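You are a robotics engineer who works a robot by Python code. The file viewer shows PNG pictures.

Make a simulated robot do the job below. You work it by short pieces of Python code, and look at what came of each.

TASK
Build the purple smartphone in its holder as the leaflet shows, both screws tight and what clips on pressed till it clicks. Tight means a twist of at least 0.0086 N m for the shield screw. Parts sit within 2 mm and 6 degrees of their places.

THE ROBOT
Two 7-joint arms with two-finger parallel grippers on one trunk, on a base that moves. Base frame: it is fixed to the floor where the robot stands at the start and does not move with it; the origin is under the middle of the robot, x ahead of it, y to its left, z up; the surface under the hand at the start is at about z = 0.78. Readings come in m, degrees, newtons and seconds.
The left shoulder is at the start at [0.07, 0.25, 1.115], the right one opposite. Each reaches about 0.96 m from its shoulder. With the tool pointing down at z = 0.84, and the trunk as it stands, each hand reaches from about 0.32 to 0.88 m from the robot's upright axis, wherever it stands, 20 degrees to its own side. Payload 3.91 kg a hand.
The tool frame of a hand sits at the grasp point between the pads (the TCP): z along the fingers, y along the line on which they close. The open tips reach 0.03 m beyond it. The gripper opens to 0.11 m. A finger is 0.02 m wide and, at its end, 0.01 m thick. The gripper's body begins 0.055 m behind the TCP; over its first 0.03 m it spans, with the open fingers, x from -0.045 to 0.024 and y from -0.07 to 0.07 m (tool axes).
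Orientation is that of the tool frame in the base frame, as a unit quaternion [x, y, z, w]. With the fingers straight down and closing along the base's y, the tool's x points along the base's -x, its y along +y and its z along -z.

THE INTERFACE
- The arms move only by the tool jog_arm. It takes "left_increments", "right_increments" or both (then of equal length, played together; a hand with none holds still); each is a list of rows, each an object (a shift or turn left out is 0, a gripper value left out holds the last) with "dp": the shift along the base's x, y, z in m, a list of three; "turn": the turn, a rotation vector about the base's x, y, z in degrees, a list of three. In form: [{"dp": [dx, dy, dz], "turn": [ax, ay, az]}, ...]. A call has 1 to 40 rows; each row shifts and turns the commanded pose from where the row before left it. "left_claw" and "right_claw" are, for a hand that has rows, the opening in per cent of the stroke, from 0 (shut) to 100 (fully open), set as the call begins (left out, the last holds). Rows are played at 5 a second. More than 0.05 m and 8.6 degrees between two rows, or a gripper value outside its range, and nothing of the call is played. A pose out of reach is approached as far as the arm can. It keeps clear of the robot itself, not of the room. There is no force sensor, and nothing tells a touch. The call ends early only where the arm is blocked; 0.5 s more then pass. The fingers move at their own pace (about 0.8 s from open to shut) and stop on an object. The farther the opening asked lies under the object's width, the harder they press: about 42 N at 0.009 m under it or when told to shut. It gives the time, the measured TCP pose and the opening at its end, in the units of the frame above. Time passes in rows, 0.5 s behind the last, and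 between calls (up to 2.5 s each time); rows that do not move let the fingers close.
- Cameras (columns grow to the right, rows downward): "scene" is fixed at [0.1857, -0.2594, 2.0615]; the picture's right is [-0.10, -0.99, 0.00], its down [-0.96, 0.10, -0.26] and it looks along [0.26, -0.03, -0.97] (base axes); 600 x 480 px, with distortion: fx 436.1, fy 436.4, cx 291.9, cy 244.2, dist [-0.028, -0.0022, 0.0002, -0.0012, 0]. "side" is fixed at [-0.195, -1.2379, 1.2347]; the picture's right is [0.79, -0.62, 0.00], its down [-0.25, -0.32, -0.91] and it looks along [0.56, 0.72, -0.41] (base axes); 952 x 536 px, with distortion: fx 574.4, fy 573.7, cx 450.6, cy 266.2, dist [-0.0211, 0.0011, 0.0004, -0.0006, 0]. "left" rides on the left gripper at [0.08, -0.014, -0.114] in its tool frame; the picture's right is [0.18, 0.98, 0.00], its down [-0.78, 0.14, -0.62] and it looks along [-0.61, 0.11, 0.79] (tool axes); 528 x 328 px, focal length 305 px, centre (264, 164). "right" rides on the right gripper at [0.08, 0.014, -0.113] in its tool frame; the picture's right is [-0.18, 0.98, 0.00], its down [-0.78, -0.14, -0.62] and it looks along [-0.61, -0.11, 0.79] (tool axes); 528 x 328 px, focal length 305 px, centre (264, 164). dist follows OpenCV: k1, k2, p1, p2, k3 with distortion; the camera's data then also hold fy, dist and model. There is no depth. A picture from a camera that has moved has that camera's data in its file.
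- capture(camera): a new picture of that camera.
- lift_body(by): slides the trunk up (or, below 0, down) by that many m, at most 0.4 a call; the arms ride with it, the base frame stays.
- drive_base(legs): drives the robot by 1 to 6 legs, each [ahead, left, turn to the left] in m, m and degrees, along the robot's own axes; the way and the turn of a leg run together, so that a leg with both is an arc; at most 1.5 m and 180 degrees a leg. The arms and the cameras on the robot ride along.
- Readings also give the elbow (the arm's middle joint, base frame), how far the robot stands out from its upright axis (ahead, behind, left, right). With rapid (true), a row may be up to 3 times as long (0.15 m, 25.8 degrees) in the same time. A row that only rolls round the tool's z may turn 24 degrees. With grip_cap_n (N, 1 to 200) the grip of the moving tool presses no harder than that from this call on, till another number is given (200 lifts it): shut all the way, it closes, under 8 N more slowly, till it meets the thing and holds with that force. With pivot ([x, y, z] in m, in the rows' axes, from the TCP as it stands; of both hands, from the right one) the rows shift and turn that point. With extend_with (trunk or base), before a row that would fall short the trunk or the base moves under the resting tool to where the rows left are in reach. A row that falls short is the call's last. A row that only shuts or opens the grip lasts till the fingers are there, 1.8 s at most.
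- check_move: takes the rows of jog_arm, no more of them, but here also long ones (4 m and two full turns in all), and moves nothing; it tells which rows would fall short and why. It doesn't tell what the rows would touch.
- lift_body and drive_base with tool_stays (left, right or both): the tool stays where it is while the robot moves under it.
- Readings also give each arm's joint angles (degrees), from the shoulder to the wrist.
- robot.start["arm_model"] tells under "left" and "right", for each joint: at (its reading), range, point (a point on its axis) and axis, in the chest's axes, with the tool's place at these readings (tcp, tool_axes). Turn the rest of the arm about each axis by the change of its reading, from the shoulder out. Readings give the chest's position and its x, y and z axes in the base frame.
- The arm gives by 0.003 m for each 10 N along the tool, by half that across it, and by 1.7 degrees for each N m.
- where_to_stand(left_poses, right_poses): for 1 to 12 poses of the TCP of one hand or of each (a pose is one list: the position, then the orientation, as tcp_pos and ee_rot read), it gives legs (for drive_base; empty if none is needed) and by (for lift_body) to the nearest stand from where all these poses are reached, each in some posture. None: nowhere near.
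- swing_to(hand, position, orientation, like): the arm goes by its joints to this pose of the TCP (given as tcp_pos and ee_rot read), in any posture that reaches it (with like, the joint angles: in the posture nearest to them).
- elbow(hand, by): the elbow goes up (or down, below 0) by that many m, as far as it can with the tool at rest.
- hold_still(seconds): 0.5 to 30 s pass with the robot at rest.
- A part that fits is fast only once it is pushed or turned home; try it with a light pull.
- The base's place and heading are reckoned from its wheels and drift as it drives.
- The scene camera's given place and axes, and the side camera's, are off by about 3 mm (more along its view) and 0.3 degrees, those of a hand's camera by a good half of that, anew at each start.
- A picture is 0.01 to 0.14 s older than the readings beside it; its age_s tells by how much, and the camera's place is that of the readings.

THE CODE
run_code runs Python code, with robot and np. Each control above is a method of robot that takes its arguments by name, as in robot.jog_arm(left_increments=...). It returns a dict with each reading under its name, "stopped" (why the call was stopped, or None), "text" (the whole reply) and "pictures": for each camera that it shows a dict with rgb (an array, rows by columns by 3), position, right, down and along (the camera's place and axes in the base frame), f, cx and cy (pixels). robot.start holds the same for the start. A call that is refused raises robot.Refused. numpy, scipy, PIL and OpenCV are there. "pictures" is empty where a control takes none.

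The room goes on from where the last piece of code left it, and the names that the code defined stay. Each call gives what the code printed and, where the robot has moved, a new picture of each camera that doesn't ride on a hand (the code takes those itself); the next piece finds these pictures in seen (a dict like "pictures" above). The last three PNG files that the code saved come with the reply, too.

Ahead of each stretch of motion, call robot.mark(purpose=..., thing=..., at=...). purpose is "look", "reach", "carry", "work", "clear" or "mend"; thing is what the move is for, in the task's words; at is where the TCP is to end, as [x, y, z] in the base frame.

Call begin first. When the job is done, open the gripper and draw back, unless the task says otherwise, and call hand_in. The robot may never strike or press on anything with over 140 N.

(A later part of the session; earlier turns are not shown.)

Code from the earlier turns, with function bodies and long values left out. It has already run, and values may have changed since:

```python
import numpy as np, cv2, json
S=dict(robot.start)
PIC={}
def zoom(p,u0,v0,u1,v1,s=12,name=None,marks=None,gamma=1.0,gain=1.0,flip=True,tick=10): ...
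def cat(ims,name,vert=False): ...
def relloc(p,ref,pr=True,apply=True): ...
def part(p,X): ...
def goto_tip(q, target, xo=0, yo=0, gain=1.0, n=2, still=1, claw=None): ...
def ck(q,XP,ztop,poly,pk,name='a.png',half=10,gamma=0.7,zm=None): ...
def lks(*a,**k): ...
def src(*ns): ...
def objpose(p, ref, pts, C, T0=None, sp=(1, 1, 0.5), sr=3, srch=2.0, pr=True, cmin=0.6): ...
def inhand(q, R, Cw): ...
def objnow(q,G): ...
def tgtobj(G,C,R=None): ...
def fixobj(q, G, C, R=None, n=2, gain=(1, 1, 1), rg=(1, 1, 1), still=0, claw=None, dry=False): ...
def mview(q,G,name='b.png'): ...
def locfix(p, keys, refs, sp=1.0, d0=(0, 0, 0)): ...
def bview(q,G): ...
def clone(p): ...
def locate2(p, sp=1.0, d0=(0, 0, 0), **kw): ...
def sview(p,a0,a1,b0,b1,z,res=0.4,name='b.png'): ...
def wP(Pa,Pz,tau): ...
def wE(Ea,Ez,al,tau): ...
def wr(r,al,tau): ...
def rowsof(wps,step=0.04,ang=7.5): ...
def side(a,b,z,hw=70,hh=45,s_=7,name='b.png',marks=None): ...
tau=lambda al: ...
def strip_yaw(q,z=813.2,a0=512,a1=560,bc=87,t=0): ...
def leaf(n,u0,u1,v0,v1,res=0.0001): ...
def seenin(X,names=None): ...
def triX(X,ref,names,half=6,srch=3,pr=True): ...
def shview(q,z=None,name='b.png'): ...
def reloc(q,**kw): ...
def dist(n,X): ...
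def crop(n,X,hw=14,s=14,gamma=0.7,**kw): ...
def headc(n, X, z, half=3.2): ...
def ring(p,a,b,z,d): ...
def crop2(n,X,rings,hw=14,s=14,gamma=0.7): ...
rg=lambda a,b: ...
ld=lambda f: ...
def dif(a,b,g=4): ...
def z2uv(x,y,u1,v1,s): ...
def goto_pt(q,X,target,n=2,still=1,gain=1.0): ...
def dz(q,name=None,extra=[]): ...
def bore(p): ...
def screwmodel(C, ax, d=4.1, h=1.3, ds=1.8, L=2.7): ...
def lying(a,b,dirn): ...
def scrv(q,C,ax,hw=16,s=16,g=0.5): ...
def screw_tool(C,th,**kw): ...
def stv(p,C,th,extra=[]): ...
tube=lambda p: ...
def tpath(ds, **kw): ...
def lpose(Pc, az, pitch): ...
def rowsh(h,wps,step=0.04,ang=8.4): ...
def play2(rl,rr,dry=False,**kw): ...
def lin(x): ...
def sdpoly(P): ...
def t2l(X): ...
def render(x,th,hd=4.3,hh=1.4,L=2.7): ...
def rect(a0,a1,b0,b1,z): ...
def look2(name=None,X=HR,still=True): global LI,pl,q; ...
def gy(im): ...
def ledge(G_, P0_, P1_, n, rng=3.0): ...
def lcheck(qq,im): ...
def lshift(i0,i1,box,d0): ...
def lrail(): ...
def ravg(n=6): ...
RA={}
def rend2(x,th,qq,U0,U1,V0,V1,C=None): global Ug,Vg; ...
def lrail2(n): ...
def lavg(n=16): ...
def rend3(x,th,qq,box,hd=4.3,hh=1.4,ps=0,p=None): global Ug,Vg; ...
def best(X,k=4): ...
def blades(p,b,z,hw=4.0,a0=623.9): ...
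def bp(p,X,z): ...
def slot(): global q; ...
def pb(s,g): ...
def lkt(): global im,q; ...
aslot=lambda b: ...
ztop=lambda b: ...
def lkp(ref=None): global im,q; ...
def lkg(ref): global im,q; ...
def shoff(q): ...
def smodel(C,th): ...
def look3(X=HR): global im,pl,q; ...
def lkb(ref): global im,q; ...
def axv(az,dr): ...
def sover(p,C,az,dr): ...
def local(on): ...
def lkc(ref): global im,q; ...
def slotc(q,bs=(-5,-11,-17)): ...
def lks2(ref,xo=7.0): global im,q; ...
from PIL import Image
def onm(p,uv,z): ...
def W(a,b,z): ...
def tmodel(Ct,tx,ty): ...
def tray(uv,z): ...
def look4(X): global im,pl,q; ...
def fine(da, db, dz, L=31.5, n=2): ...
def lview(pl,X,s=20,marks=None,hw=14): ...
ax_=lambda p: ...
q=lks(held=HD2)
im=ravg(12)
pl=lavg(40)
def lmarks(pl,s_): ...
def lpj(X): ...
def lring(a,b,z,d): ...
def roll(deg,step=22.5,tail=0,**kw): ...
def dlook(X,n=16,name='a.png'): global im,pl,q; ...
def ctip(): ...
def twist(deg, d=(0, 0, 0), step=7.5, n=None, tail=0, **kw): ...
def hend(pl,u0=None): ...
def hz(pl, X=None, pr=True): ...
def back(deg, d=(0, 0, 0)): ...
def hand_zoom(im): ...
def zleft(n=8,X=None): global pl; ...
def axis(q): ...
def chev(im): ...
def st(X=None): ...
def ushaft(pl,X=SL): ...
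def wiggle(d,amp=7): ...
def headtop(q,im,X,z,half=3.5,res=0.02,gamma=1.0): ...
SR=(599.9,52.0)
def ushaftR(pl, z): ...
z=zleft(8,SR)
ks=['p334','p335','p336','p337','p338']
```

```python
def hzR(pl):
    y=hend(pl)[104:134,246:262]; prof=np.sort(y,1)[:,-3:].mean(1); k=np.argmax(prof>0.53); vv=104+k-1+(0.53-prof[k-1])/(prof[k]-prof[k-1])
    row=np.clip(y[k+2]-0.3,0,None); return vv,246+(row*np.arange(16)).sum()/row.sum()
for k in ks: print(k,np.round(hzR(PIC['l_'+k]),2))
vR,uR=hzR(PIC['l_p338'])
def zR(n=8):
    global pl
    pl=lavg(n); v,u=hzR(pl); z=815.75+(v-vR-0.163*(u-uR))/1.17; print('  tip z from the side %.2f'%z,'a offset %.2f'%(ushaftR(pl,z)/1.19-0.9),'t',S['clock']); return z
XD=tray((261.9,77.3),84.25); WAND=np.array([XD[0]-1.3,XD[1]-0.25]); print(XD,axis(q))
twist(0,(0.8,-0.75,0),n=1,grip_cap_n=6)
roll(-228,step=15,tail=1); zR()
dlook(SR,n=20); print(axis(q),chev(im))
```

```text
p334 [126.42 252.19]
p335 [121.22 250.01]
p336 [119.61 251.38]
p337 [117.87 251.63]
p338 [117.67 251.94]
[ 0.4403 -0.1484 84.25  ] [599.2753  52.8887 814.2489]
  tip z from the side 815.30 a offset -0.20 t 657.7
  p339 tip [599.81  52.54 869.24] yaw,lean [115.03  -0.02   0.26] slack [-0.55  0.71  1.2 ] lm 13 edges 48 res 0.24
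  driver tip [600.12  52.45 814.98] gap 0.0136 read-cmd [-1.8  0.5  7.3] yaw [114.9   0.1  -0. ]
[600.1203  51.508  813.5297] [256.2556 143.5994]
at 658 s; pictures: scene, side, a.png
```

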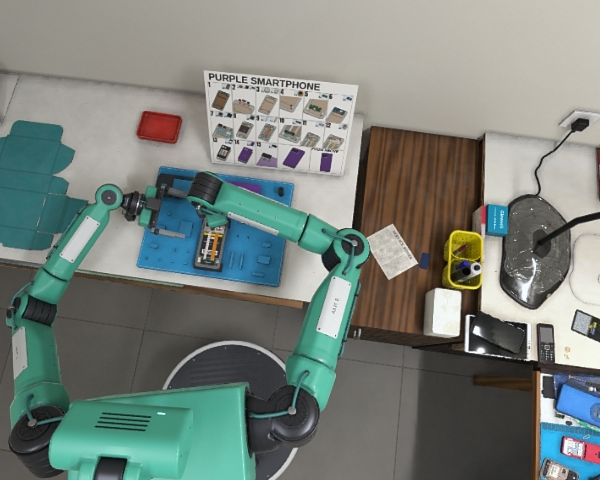

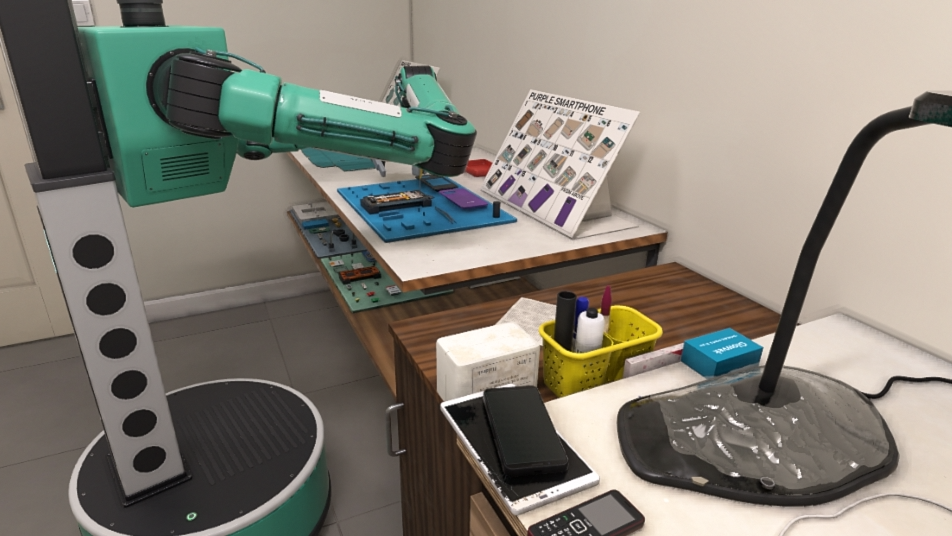

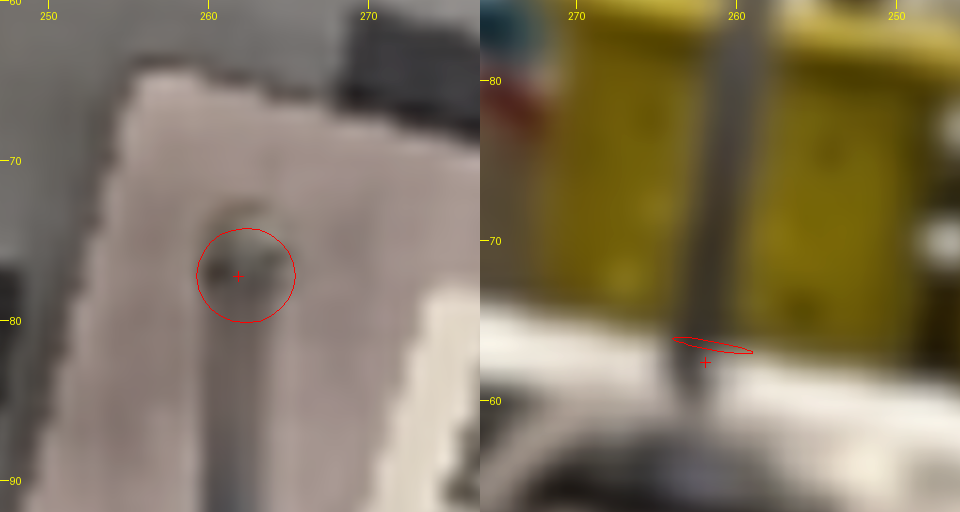

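```python
twist(0,(0,0,2.6),n=1,grip_cap_n=10); roll(275,tail=1)
dlook(SR,n=24); zR(); print(axis(q))
```

```text
p340 tip [600.87  52.33 871.63] yaw,lean [29.86  0.03 -0.03] slack [0.51 0.5  1.  ] lm 11 edges 23 res 0.34
  driver tip [600.59  51.96 817.38] gap 0.0136 read-cmd [-0.7 -0.9  4.6] yaw [29.4 -0.1 -0.1]
  tip z from the side 817.45 a offset 0.55 t 662.4
[599.6488  51.8745 815.9322]
at 662 s; pictures: scene, side, a.png
```

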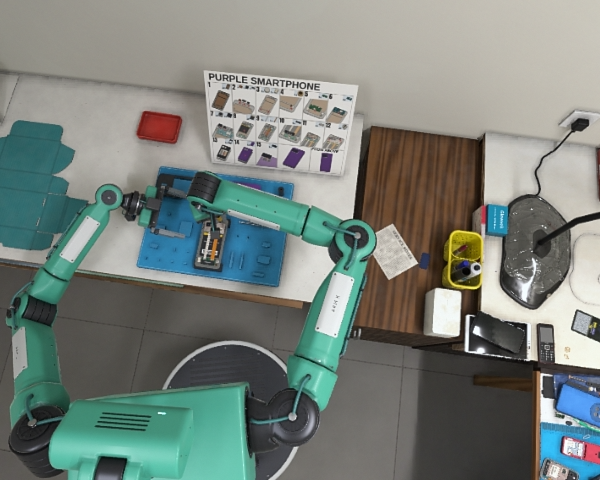

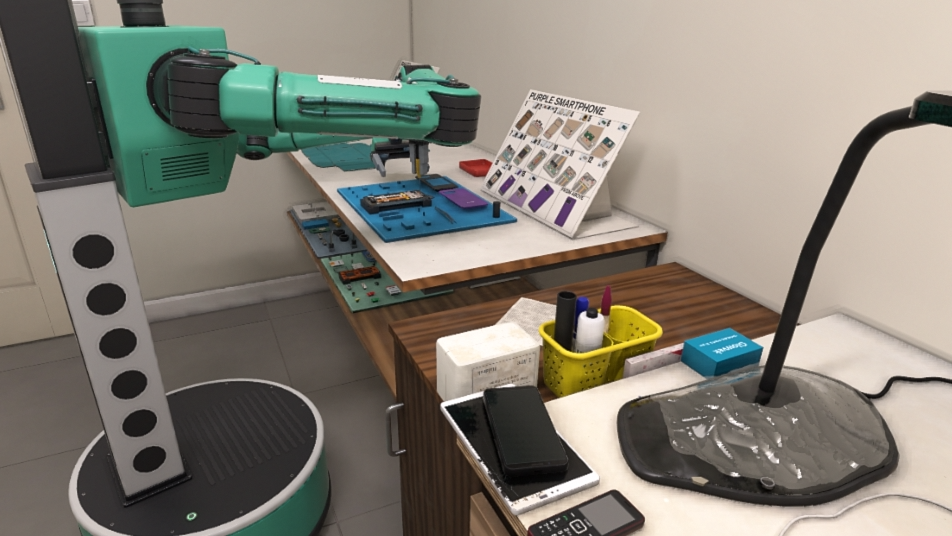

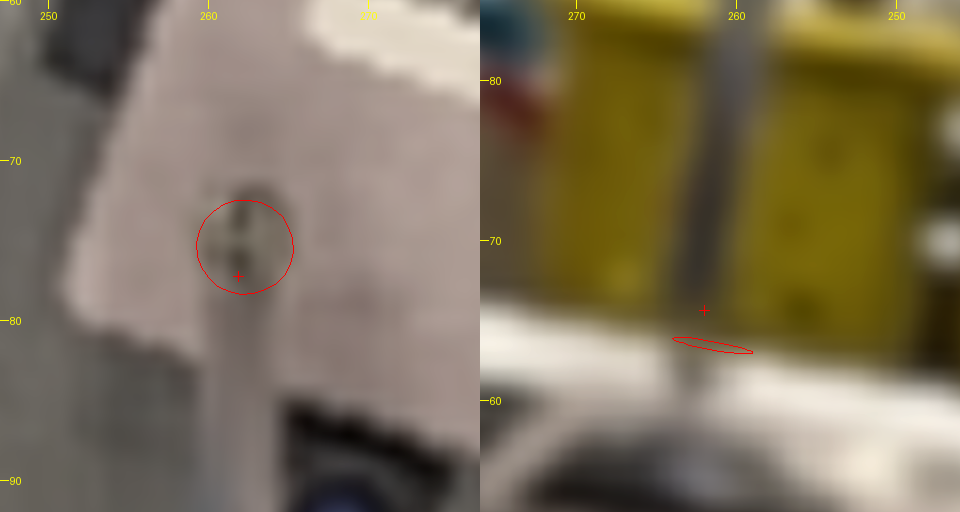

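```python
twist(-7,(-0.55,0.0,-1.3),n=2); twist(0,(0,0,-2.6),n=3,tail=1)
z=zR(); dlook(SR,n=12,name='b.png')
tt=part(q,XD); ax_now=axis(q); print(ax_now)
```

```text
tip z from the side 815.30 a offset -0.34 t 663.9
  p341 tip [599.58  51.77 869.9 ] yaw,lean [23.11  0.15 -0.26] slack [-0.23 -0.18  3.17] lm 10 edges 23 res 0.3
  driver tip [599.37  51.21 815.65] gap 0.0136 read-cmd [-0.7 -0.9  6.2] yaw [22.9 -0.  -0.4]
[598.4271  51.2337 814.1983]
at 664 s; pictures: scene, side, b.png
```

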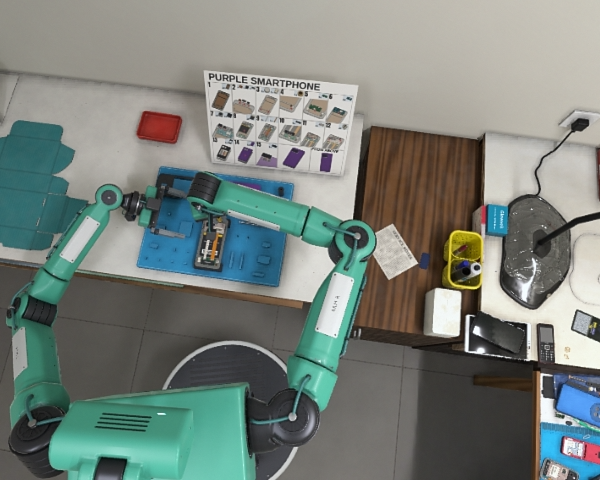

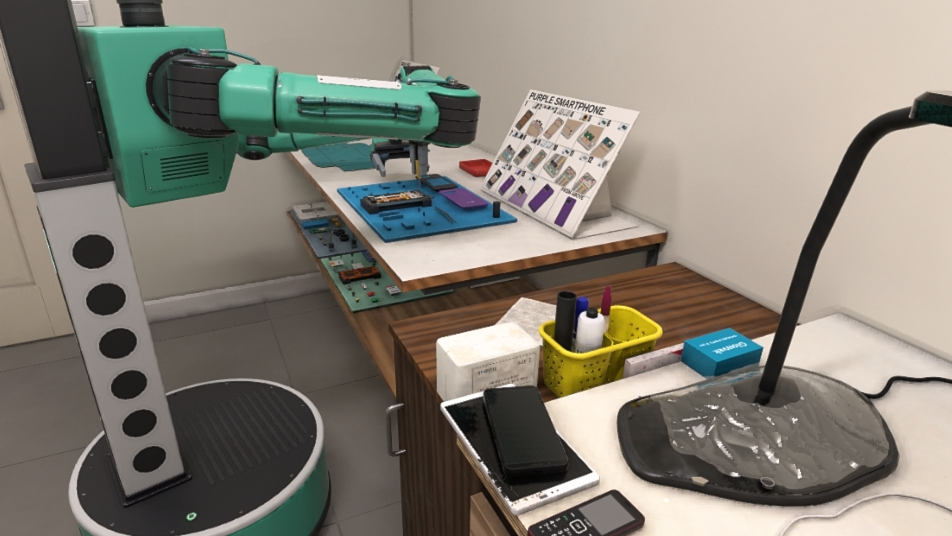

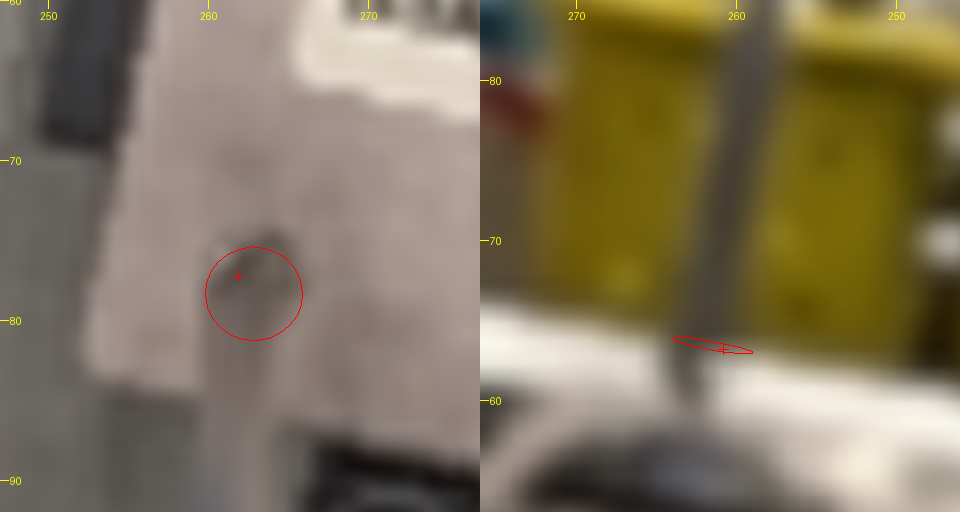

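```python
twist(0,(0.3,0.35,0.9),n=1); twist(0,(0.4,0.4,0),n=2); z=zR()
twist(0,(0.7,0.0,0),n=2,tail=1); z=zR()
dlook(SR,n=12); print(axis(q))
```

```text
tip z from the side 815.43 a offset -0.08 t 665.5
  tip z from the side 815.61 a offset -0.15 t 666.2
  p342 tip [600.79  52.67 869.75] yaw,lean [23.12 -0.04 -0.24] slack [-0.42 -0.03  2.12] lm 10 edges 23 res 0.34
  driver tip [600.41  52.14 815.51] gap 0.0136 read-cmd [ 0.6 -0.1  5.9] yaw [23.  -0.2 -0.4]
[599.4591  52.1591 814.0563]
at 667 s; pictures: scene, side, a.png
```

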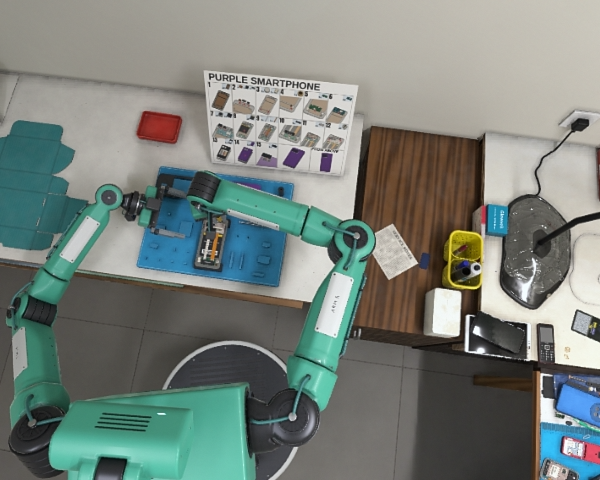

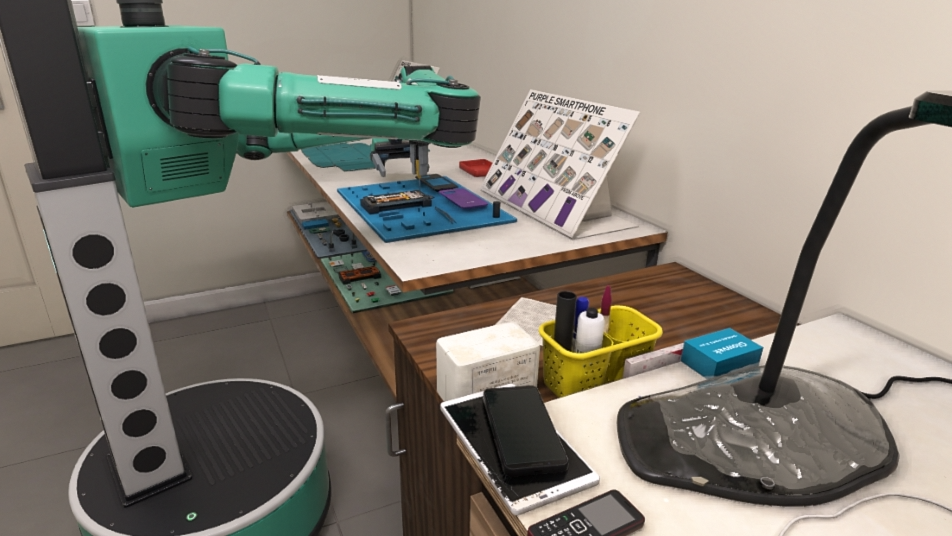

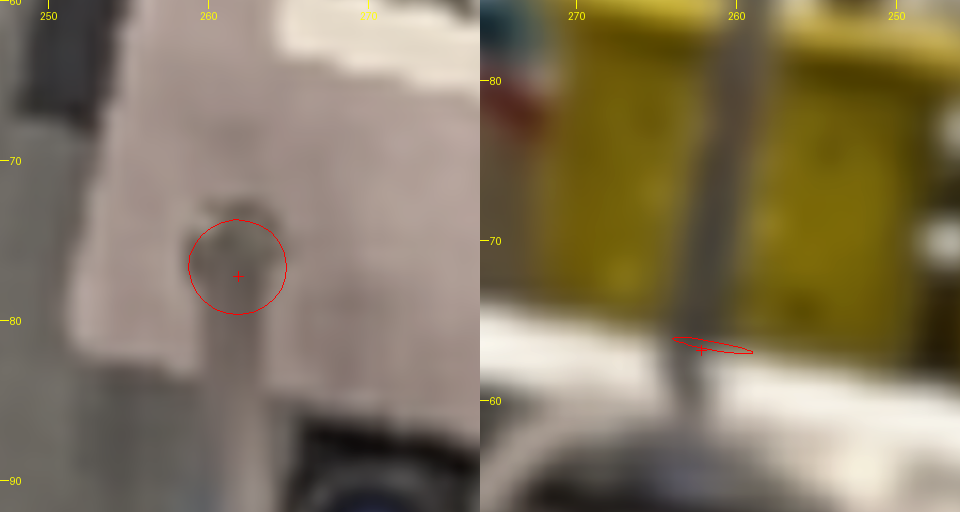

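```python
twist(0,(0.25,0,0),n=1); roll(-268,step=15,tail=1); zR()
dlook(SR,n=20); print(axis(q),chev(im))
```

```text
tip z from the side 813.82 a offset 0.22 t 671.3
  p343 tip [598.16  51.21 867.6 ] yaw,lean [113.88   1.42   1.65] slack [-3.3  -1.49 -0.03] lm 9 edges 45 res 0.52
  driver tip [599.82  52.43 813.38] gap 0.0135 read-cmd [-1.8 -1.7  4.2] yaw [114.5  -0.2   0.2]
[599.8378  51.5241 811.9066] [255.5777 143.9844]
at 672 s; pictures: scene, side, a.png
```

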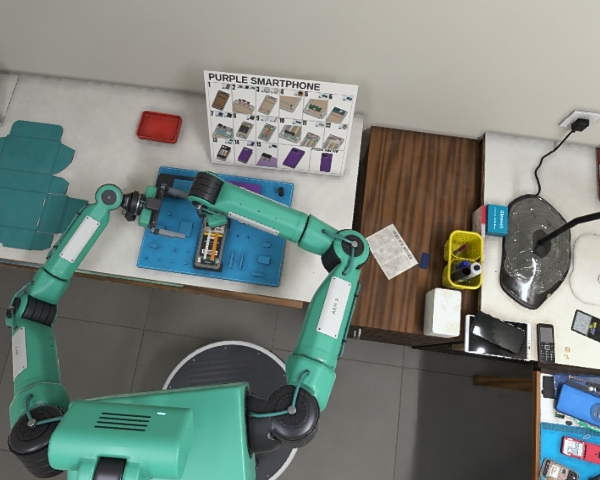

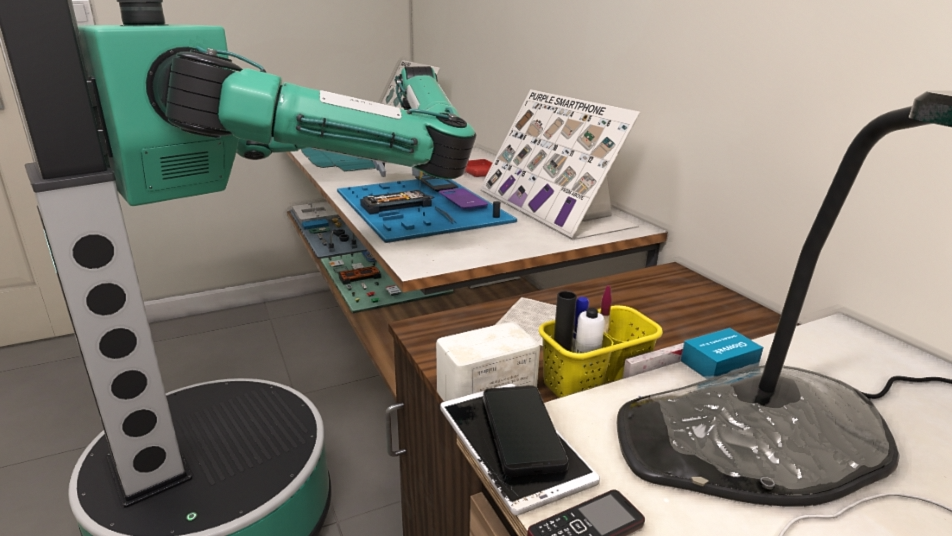

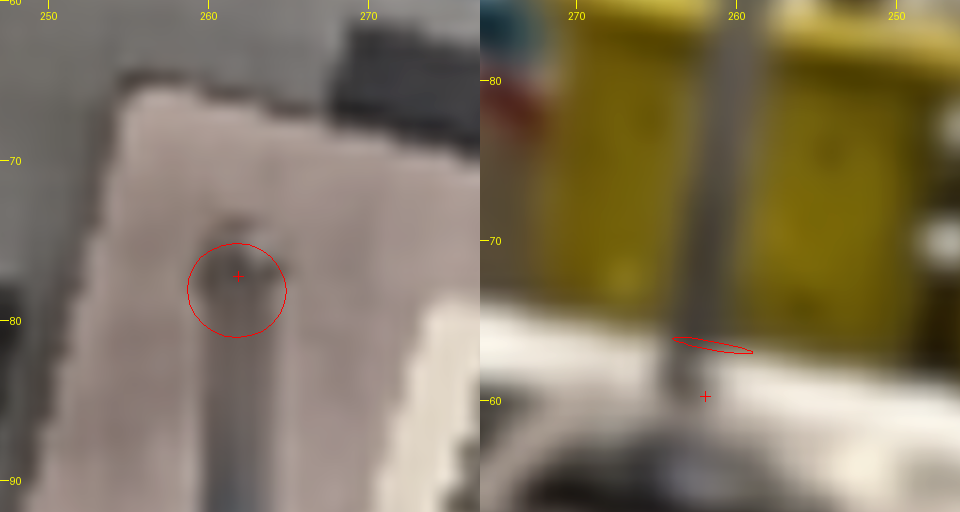

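```python
cat([zoom(p_,0,0,330,80,3,gamma=0.7,gain=1.1) for p_ in (PIC['l_p339'],pl)],'b.png',True)
pcx=dict(q); relloc(pcx,PIC['p339'])
cat([Image.fromarray(RA['p339']),Image.fromarray(im)],'a.png')
cat([zoom(i_,235,60,285,185,5,flip=False,gamma=0.7) for i_ in (RA['p339'],RA['p342'],im)],'c.png');
```

```text
rel: n 124 med 0.89 tip [599.82  52.56 867.68] lean [114.7   -0.16   0.63] moved [ 0.    0.02 -1.56] slack [-1.09 -0.84 -1.16]
at 672 s; pictures: b.png, a.png, c.png
```

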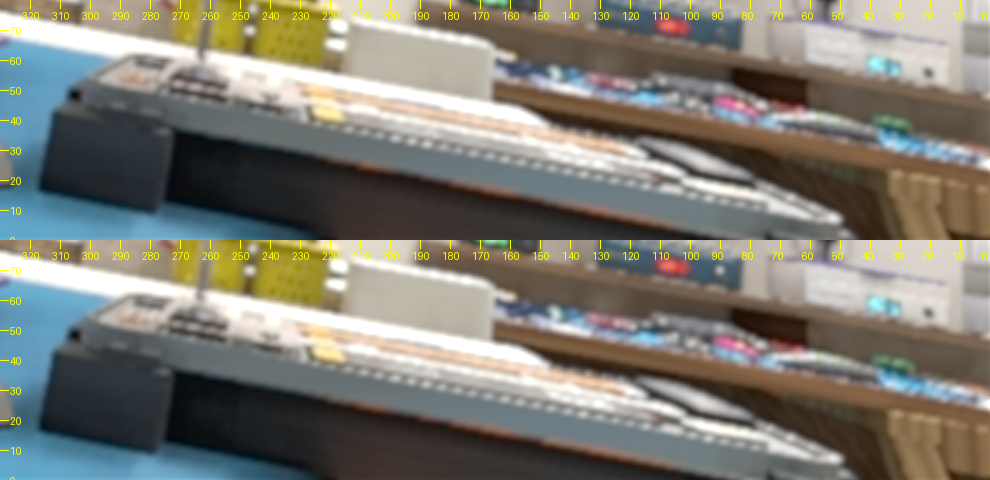

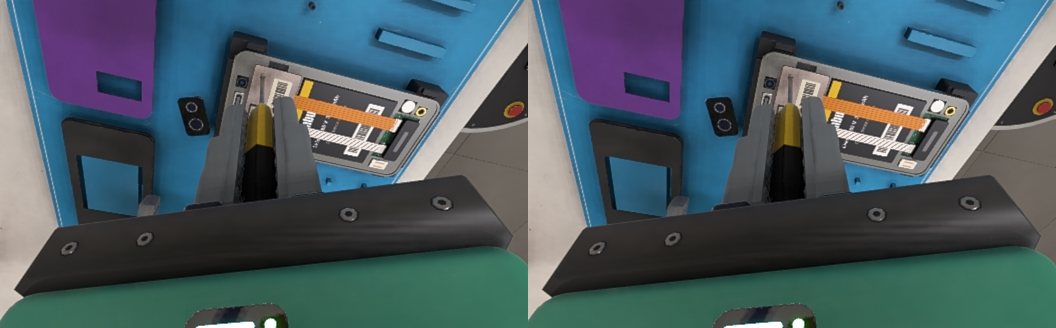

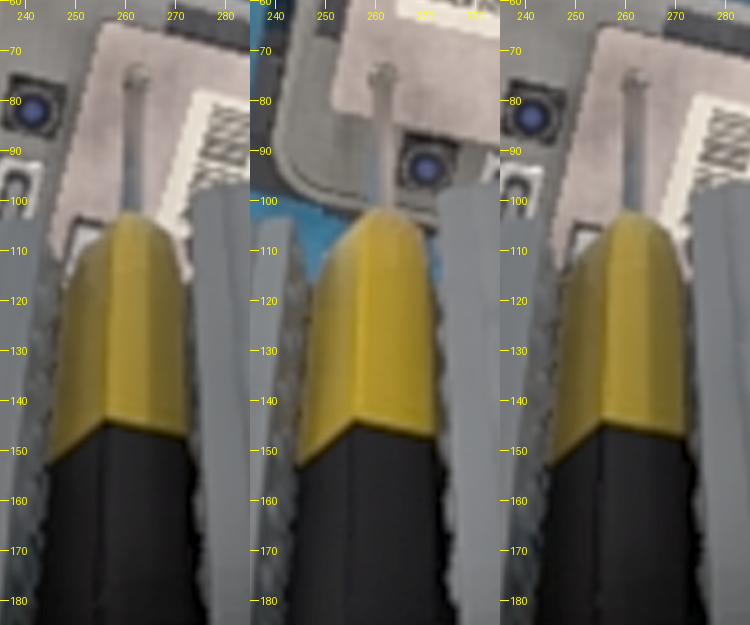

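```python
twist(3,(-0.6,-0.45,0),n=1); twist(0,(0,0,2.6),n=2); zR(); print(np.abs(pl['rgb'][20:50,150:230].astype(int)-PIC['l_p339']['rgb'][20:50,150:230]).mean())
roll(267,tail=1)
dlook(SR,n=24); zR(); print(axis(q))
```

```text
tip z from the side 815.95 a offset -0.07 t 672.9
3.2831944444444443
  p344 tip [600.83  51.74 870.27] yaw,lean [24.83 -0.1   0.2 ] slack [-0.08 -0.51  0.04] lm 10 edges 23 res 0.34
  driver tip [600.4   51.6  816.02] gap 0.0135 read-cmd [-0.5 -0.1  3.5] yaw [24.7  0.   0. ]
  tip z from the side 816.31 a offset -0.03 t 676.4
[599.4471  51.6089 814.569 ]
at 676 s; pictures: scene, side, a.png
```

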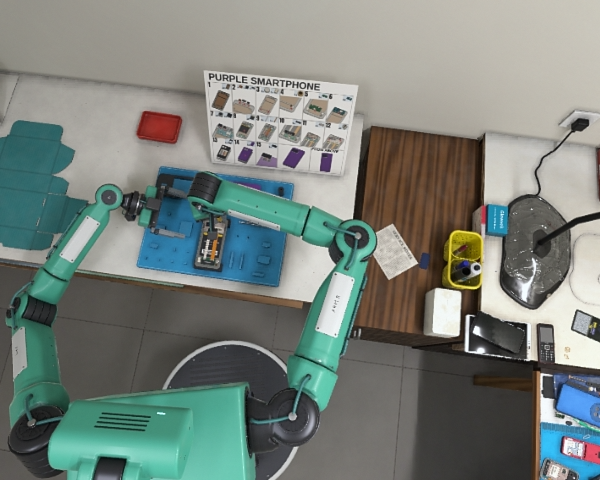

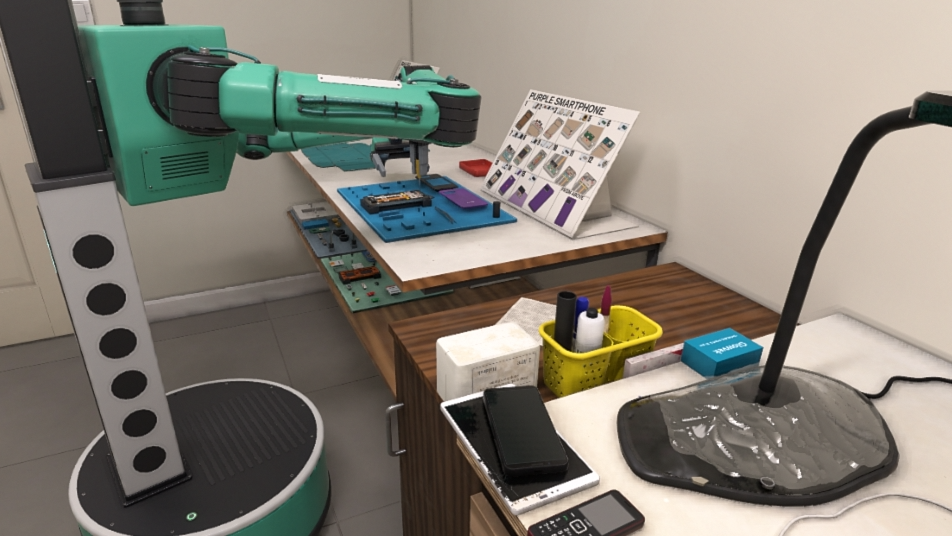

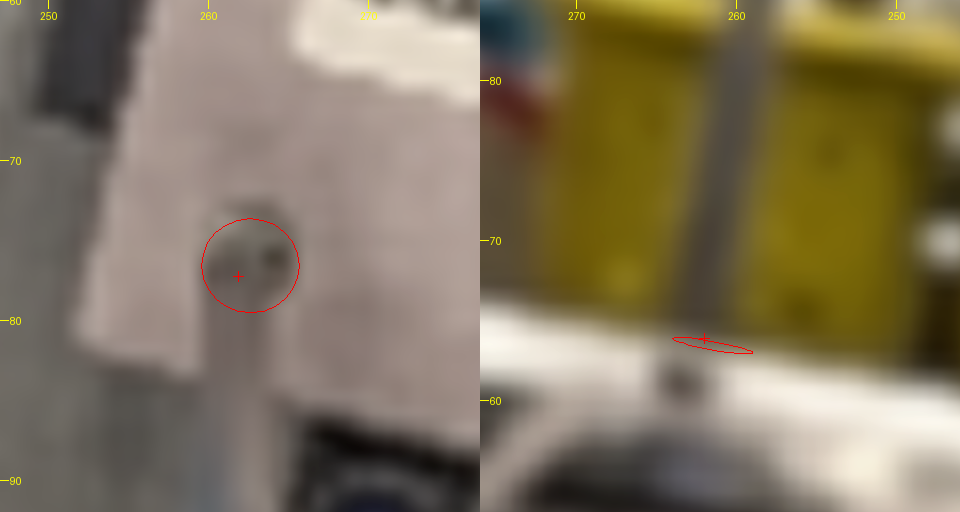

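```python
twist(0,(0.05,0.35,-0.8),n=1); twist(0,(0,0,-2.4),n=2,tail=1)
z=zR(); dlook(SR,n=8,name='b.png')
roll(-270,step=15,tail=1); zR()
dlook(SR,n=20); print(axis(q),chev(im))
```

```text
tip z from the side 815.26 a offset 0.96 t 677.6
  p345 tip [601.4   52.07 869.19] yaw,lean [24.78 -0.    0.24] slack [ 0.44 -0.53  2.16] lm 10 edges 23 res 0.42
  driver tip [601.06  51.98 814.94] gap 0.0135 read-cmd [-0.1 -0.1  7. ] yaw [24.6  0.1 -0.1]
  tip z from the side 814.60 a offset 0.43 t 682.1
  p346 tip [599.03  51.72 866.12] yaw,lean [114.5    0.69   2.07] slack [-1.93 -0.88 -0.91] lm 9 edges 47 res 0.5
  driver tip [600.    53.34 811.9 ] gap 0.0135 read-cmd [-0.1 -1.2  5.2] yaw [115.   -0.1   0.2]
[600.0152  52.4447 810.4147] [255.4903 144.0541]
at 683 s; pictures: scene, side, b.png, a.png
```

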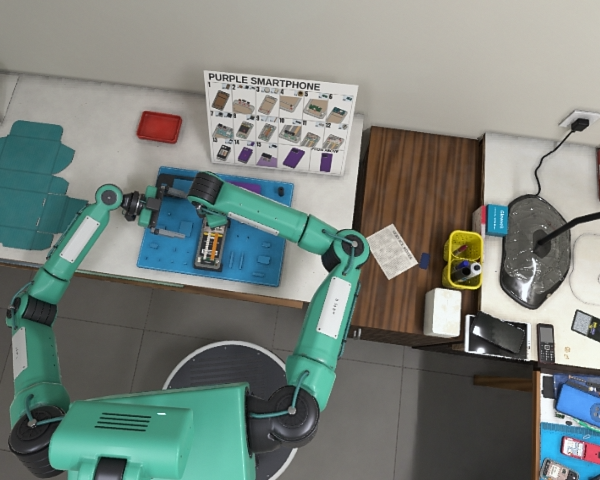

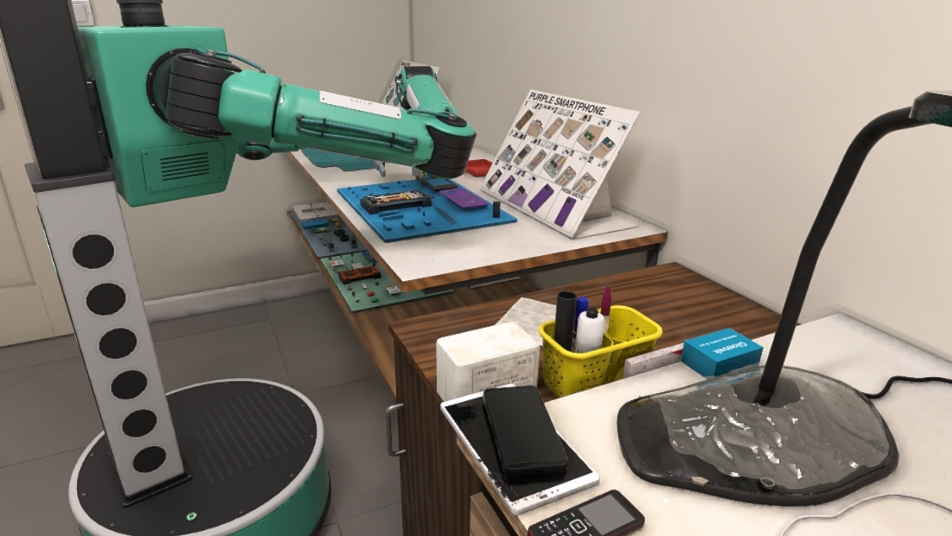

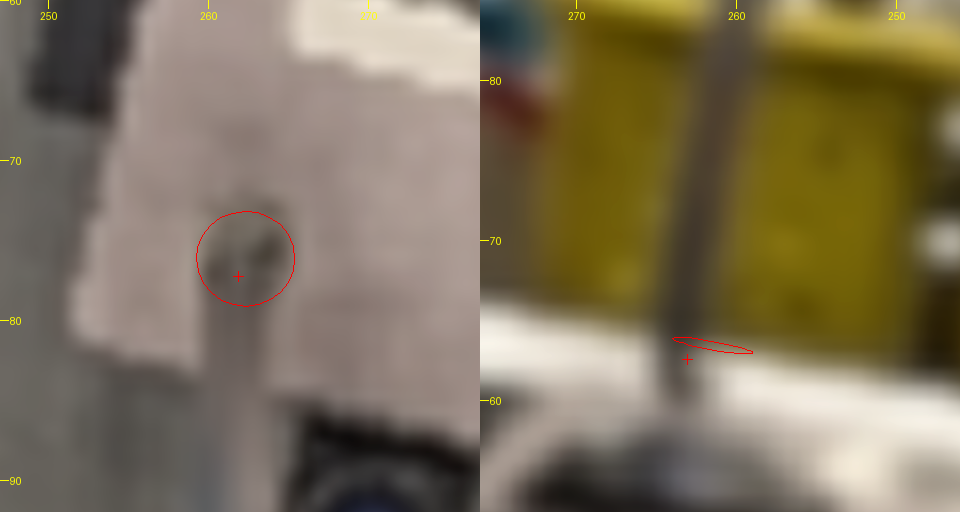

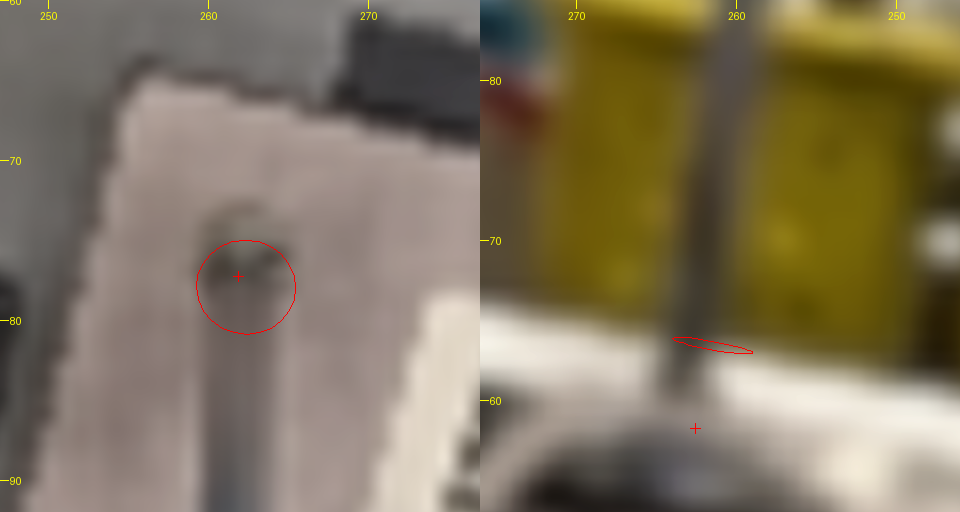

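```python
twist(0,(-0.3,0,2.3),n=1); roll(270,tail=1)
dlook(SR,n=24); zR(); print(axis(q))
```

```text
p347 tip [601.17  52.87 869.42] yaw,lean [24.71  0.06 -0.02] slack [0.51 0.27 0.09] lm 11 edges 23 res 0.44
  driver tip [600.89  52.54 815.17] gap 0.0135 read-cmd [-1.2  0.9  4. ] yaw [24.7 -0.  -0.3]
  tip z from the side 815.69 a offset 0.86 t 686.6
[599.9445  52.5391 813.717 ]
at 687 s; pictures: scene, side, a.png
```

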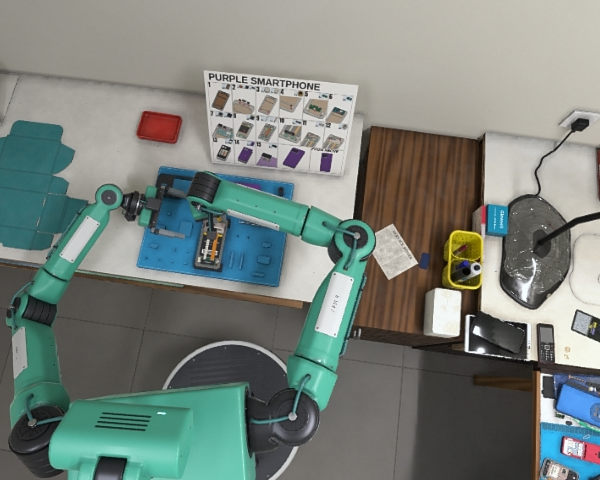

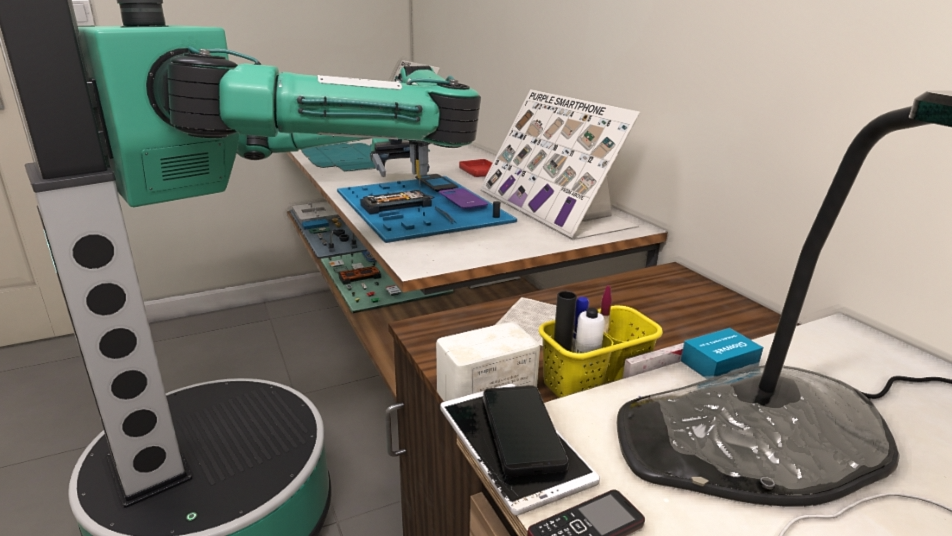

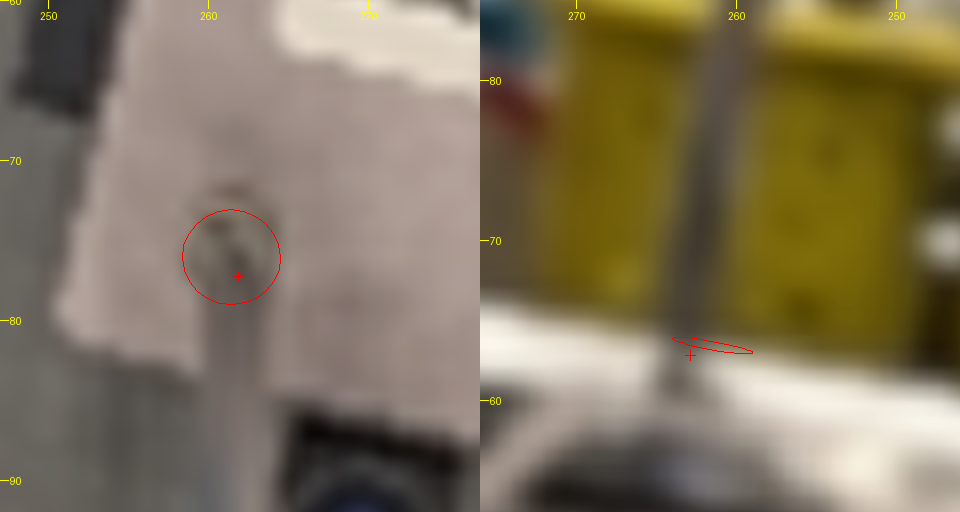

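```python
twist(14,(-0.75,-0.45,0),n=2,tail=1); dlook(SR,n=20,name='b.png'); zR()
```

```text
p348 tip [600.62  52.12 869.61] yaw,lean [38.83 -0.31 -0.22] slack [0.68 0.2  0.28] lm 10 edges 25 res 0.37
  driver tip [600.08  51.52 815.37] gap 0.0135 read-cmd [ 0.  -0.4  2.9] yaw [38.5 -0.  -0.3]
  tip z from the side 815.50 a offset -0.04 t 687.9
at 688 s; pictures: scene, side, b.png
```

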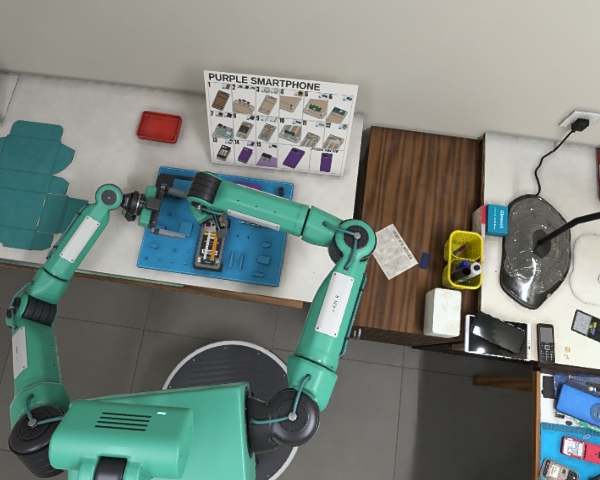

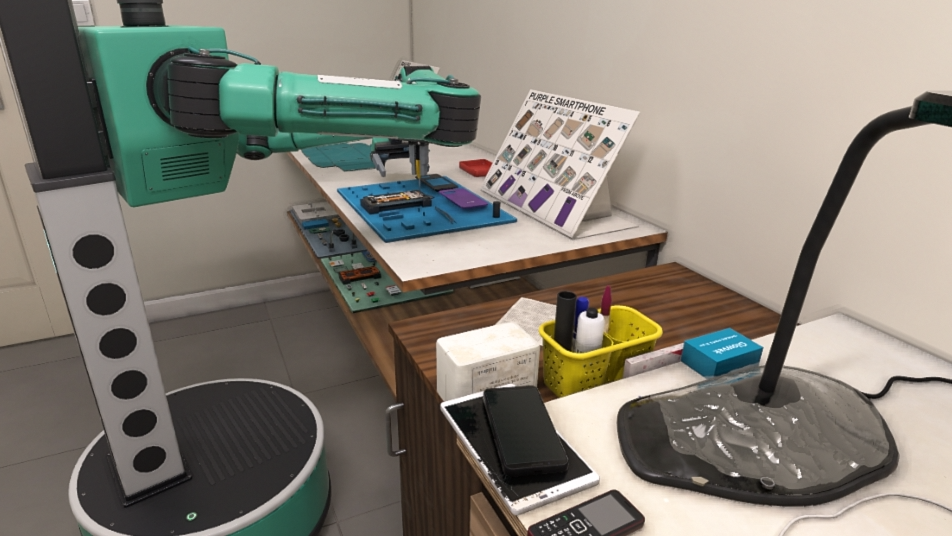

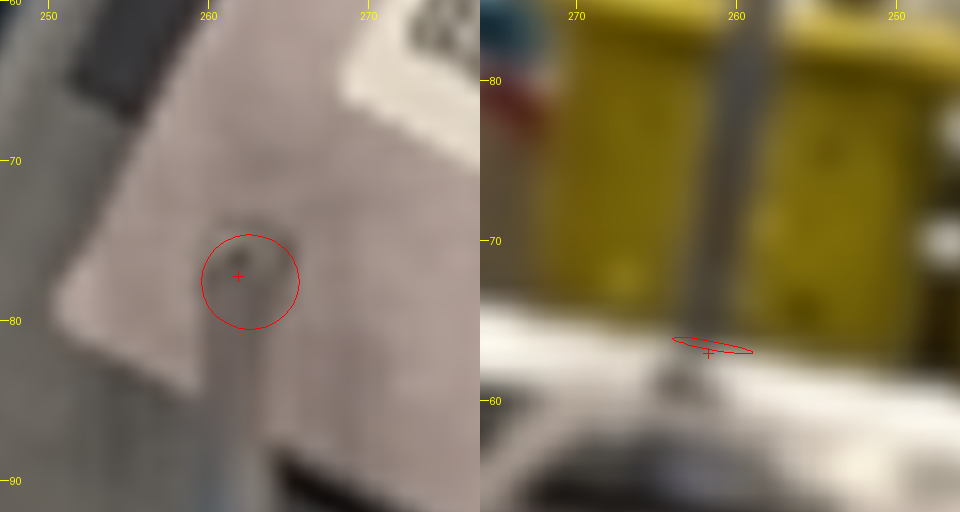

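```python
twist(0,(0,0.1,-2.0),n=2); z=zR()
if z>814.2:
    twist(0,(0.1,0.4,-0.3),n=2,tail=1); z=zR()
dlook(SR,n=8,name='b.png'); ax_now=axis(q); print(ax_now)
sft=np.clip(np.array(SR)-ax_now[:2],-1,1)*0.7
twist(0,(sft[0],sft[1],-0.3),n=1)
roll(-284,step=15,tail=1); zR()
dlook(SR,n=20); print(axis(q),chev(im))
```

```text
tip z from the side 814.76 a offset -0.08 t 688.4
  tip z from the side 814.89 a offset -0.18 t 689.1
  p349 tip [600.59  52.32 869.18] yaw,lean [38.82 -0.29 -0.27] slack [ 0.55 -0.1   2.15] lm 10 edges 25 res 0.43
  driver tip [600.06  51.67 814.94] gap 0.0135 read-cmd [-0.1 -0.8  4.7] yaw [38.5 -0.  -0.3]
[599.133   51.4323 813.4917]
  tip z from the side 814.20 a offset 0.50 t 694.1
  p350 tip [599.6   52.69 867.94] yaw,lean [114.24   0.27   0.64] slack [-0.97 -0.13  1.21] lm 13 edges 48 res 0.32
  driver tip [600.18  52.96 813.69] gap 0.0135 read-cmd [-1.2 -1.3  5.3] yaw [114.4   0.4   0.2]
[600.1727  52.0259 812.2277] [255.3506 144.2456]
at 695 s; pictures: scene, side, b.png, a.png
```

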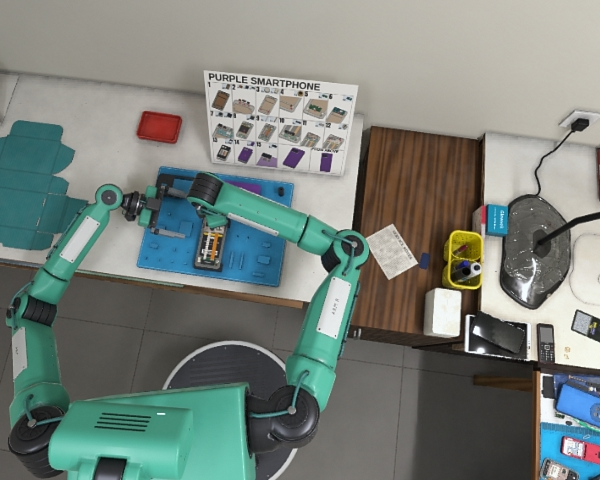

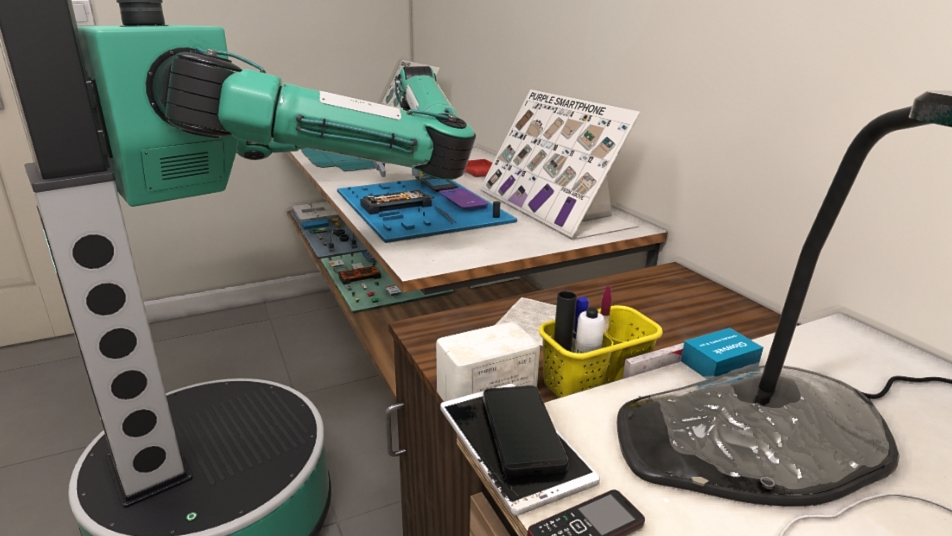

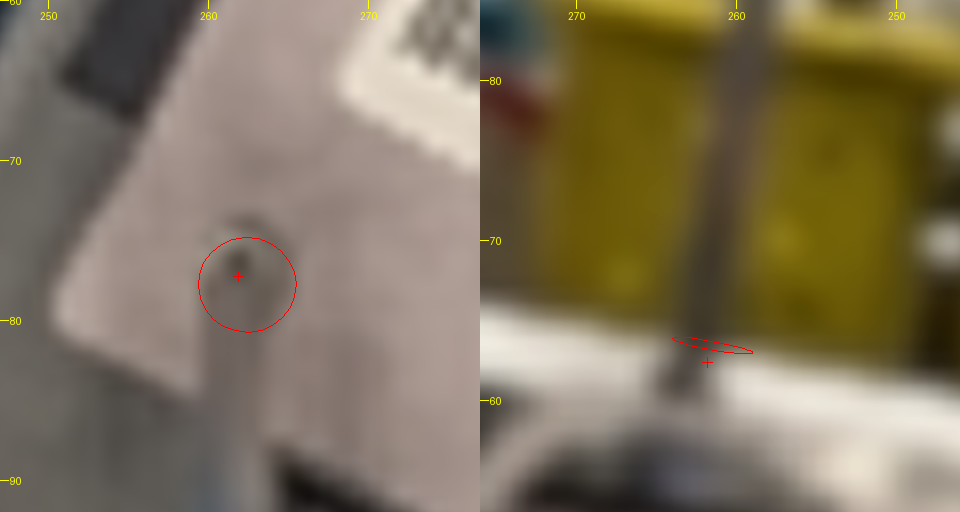

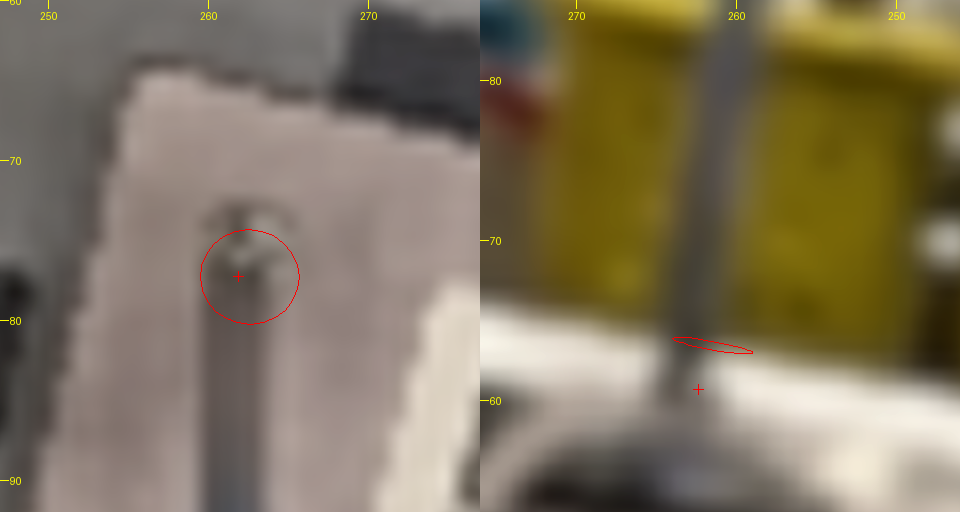

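```python
twist(0,(-0.2,-0.2,2.4),n=1); roll(274,tail=1)
dlook(SR,n=24); zR(); print(axis(q))
```

```text
p351 tip [601.19  52.88 869.55] yaw,lean [29.12 -0.24  0.14] slack [0.81 0.26 0.42] lm 11 edges 23 res 0.55
  driver tip [600.65  52.67 815.3 ] gap 0.0135 read-cmd [-0.2 -0.4  4.9] yaw [28.9 -0.1 -0. ]
  tip z from the side 815.69 a offset 0.37 t 698.6
[599.7007  52.5985 813.8558]
at 699 s; pictures: scene, side, a.png
```

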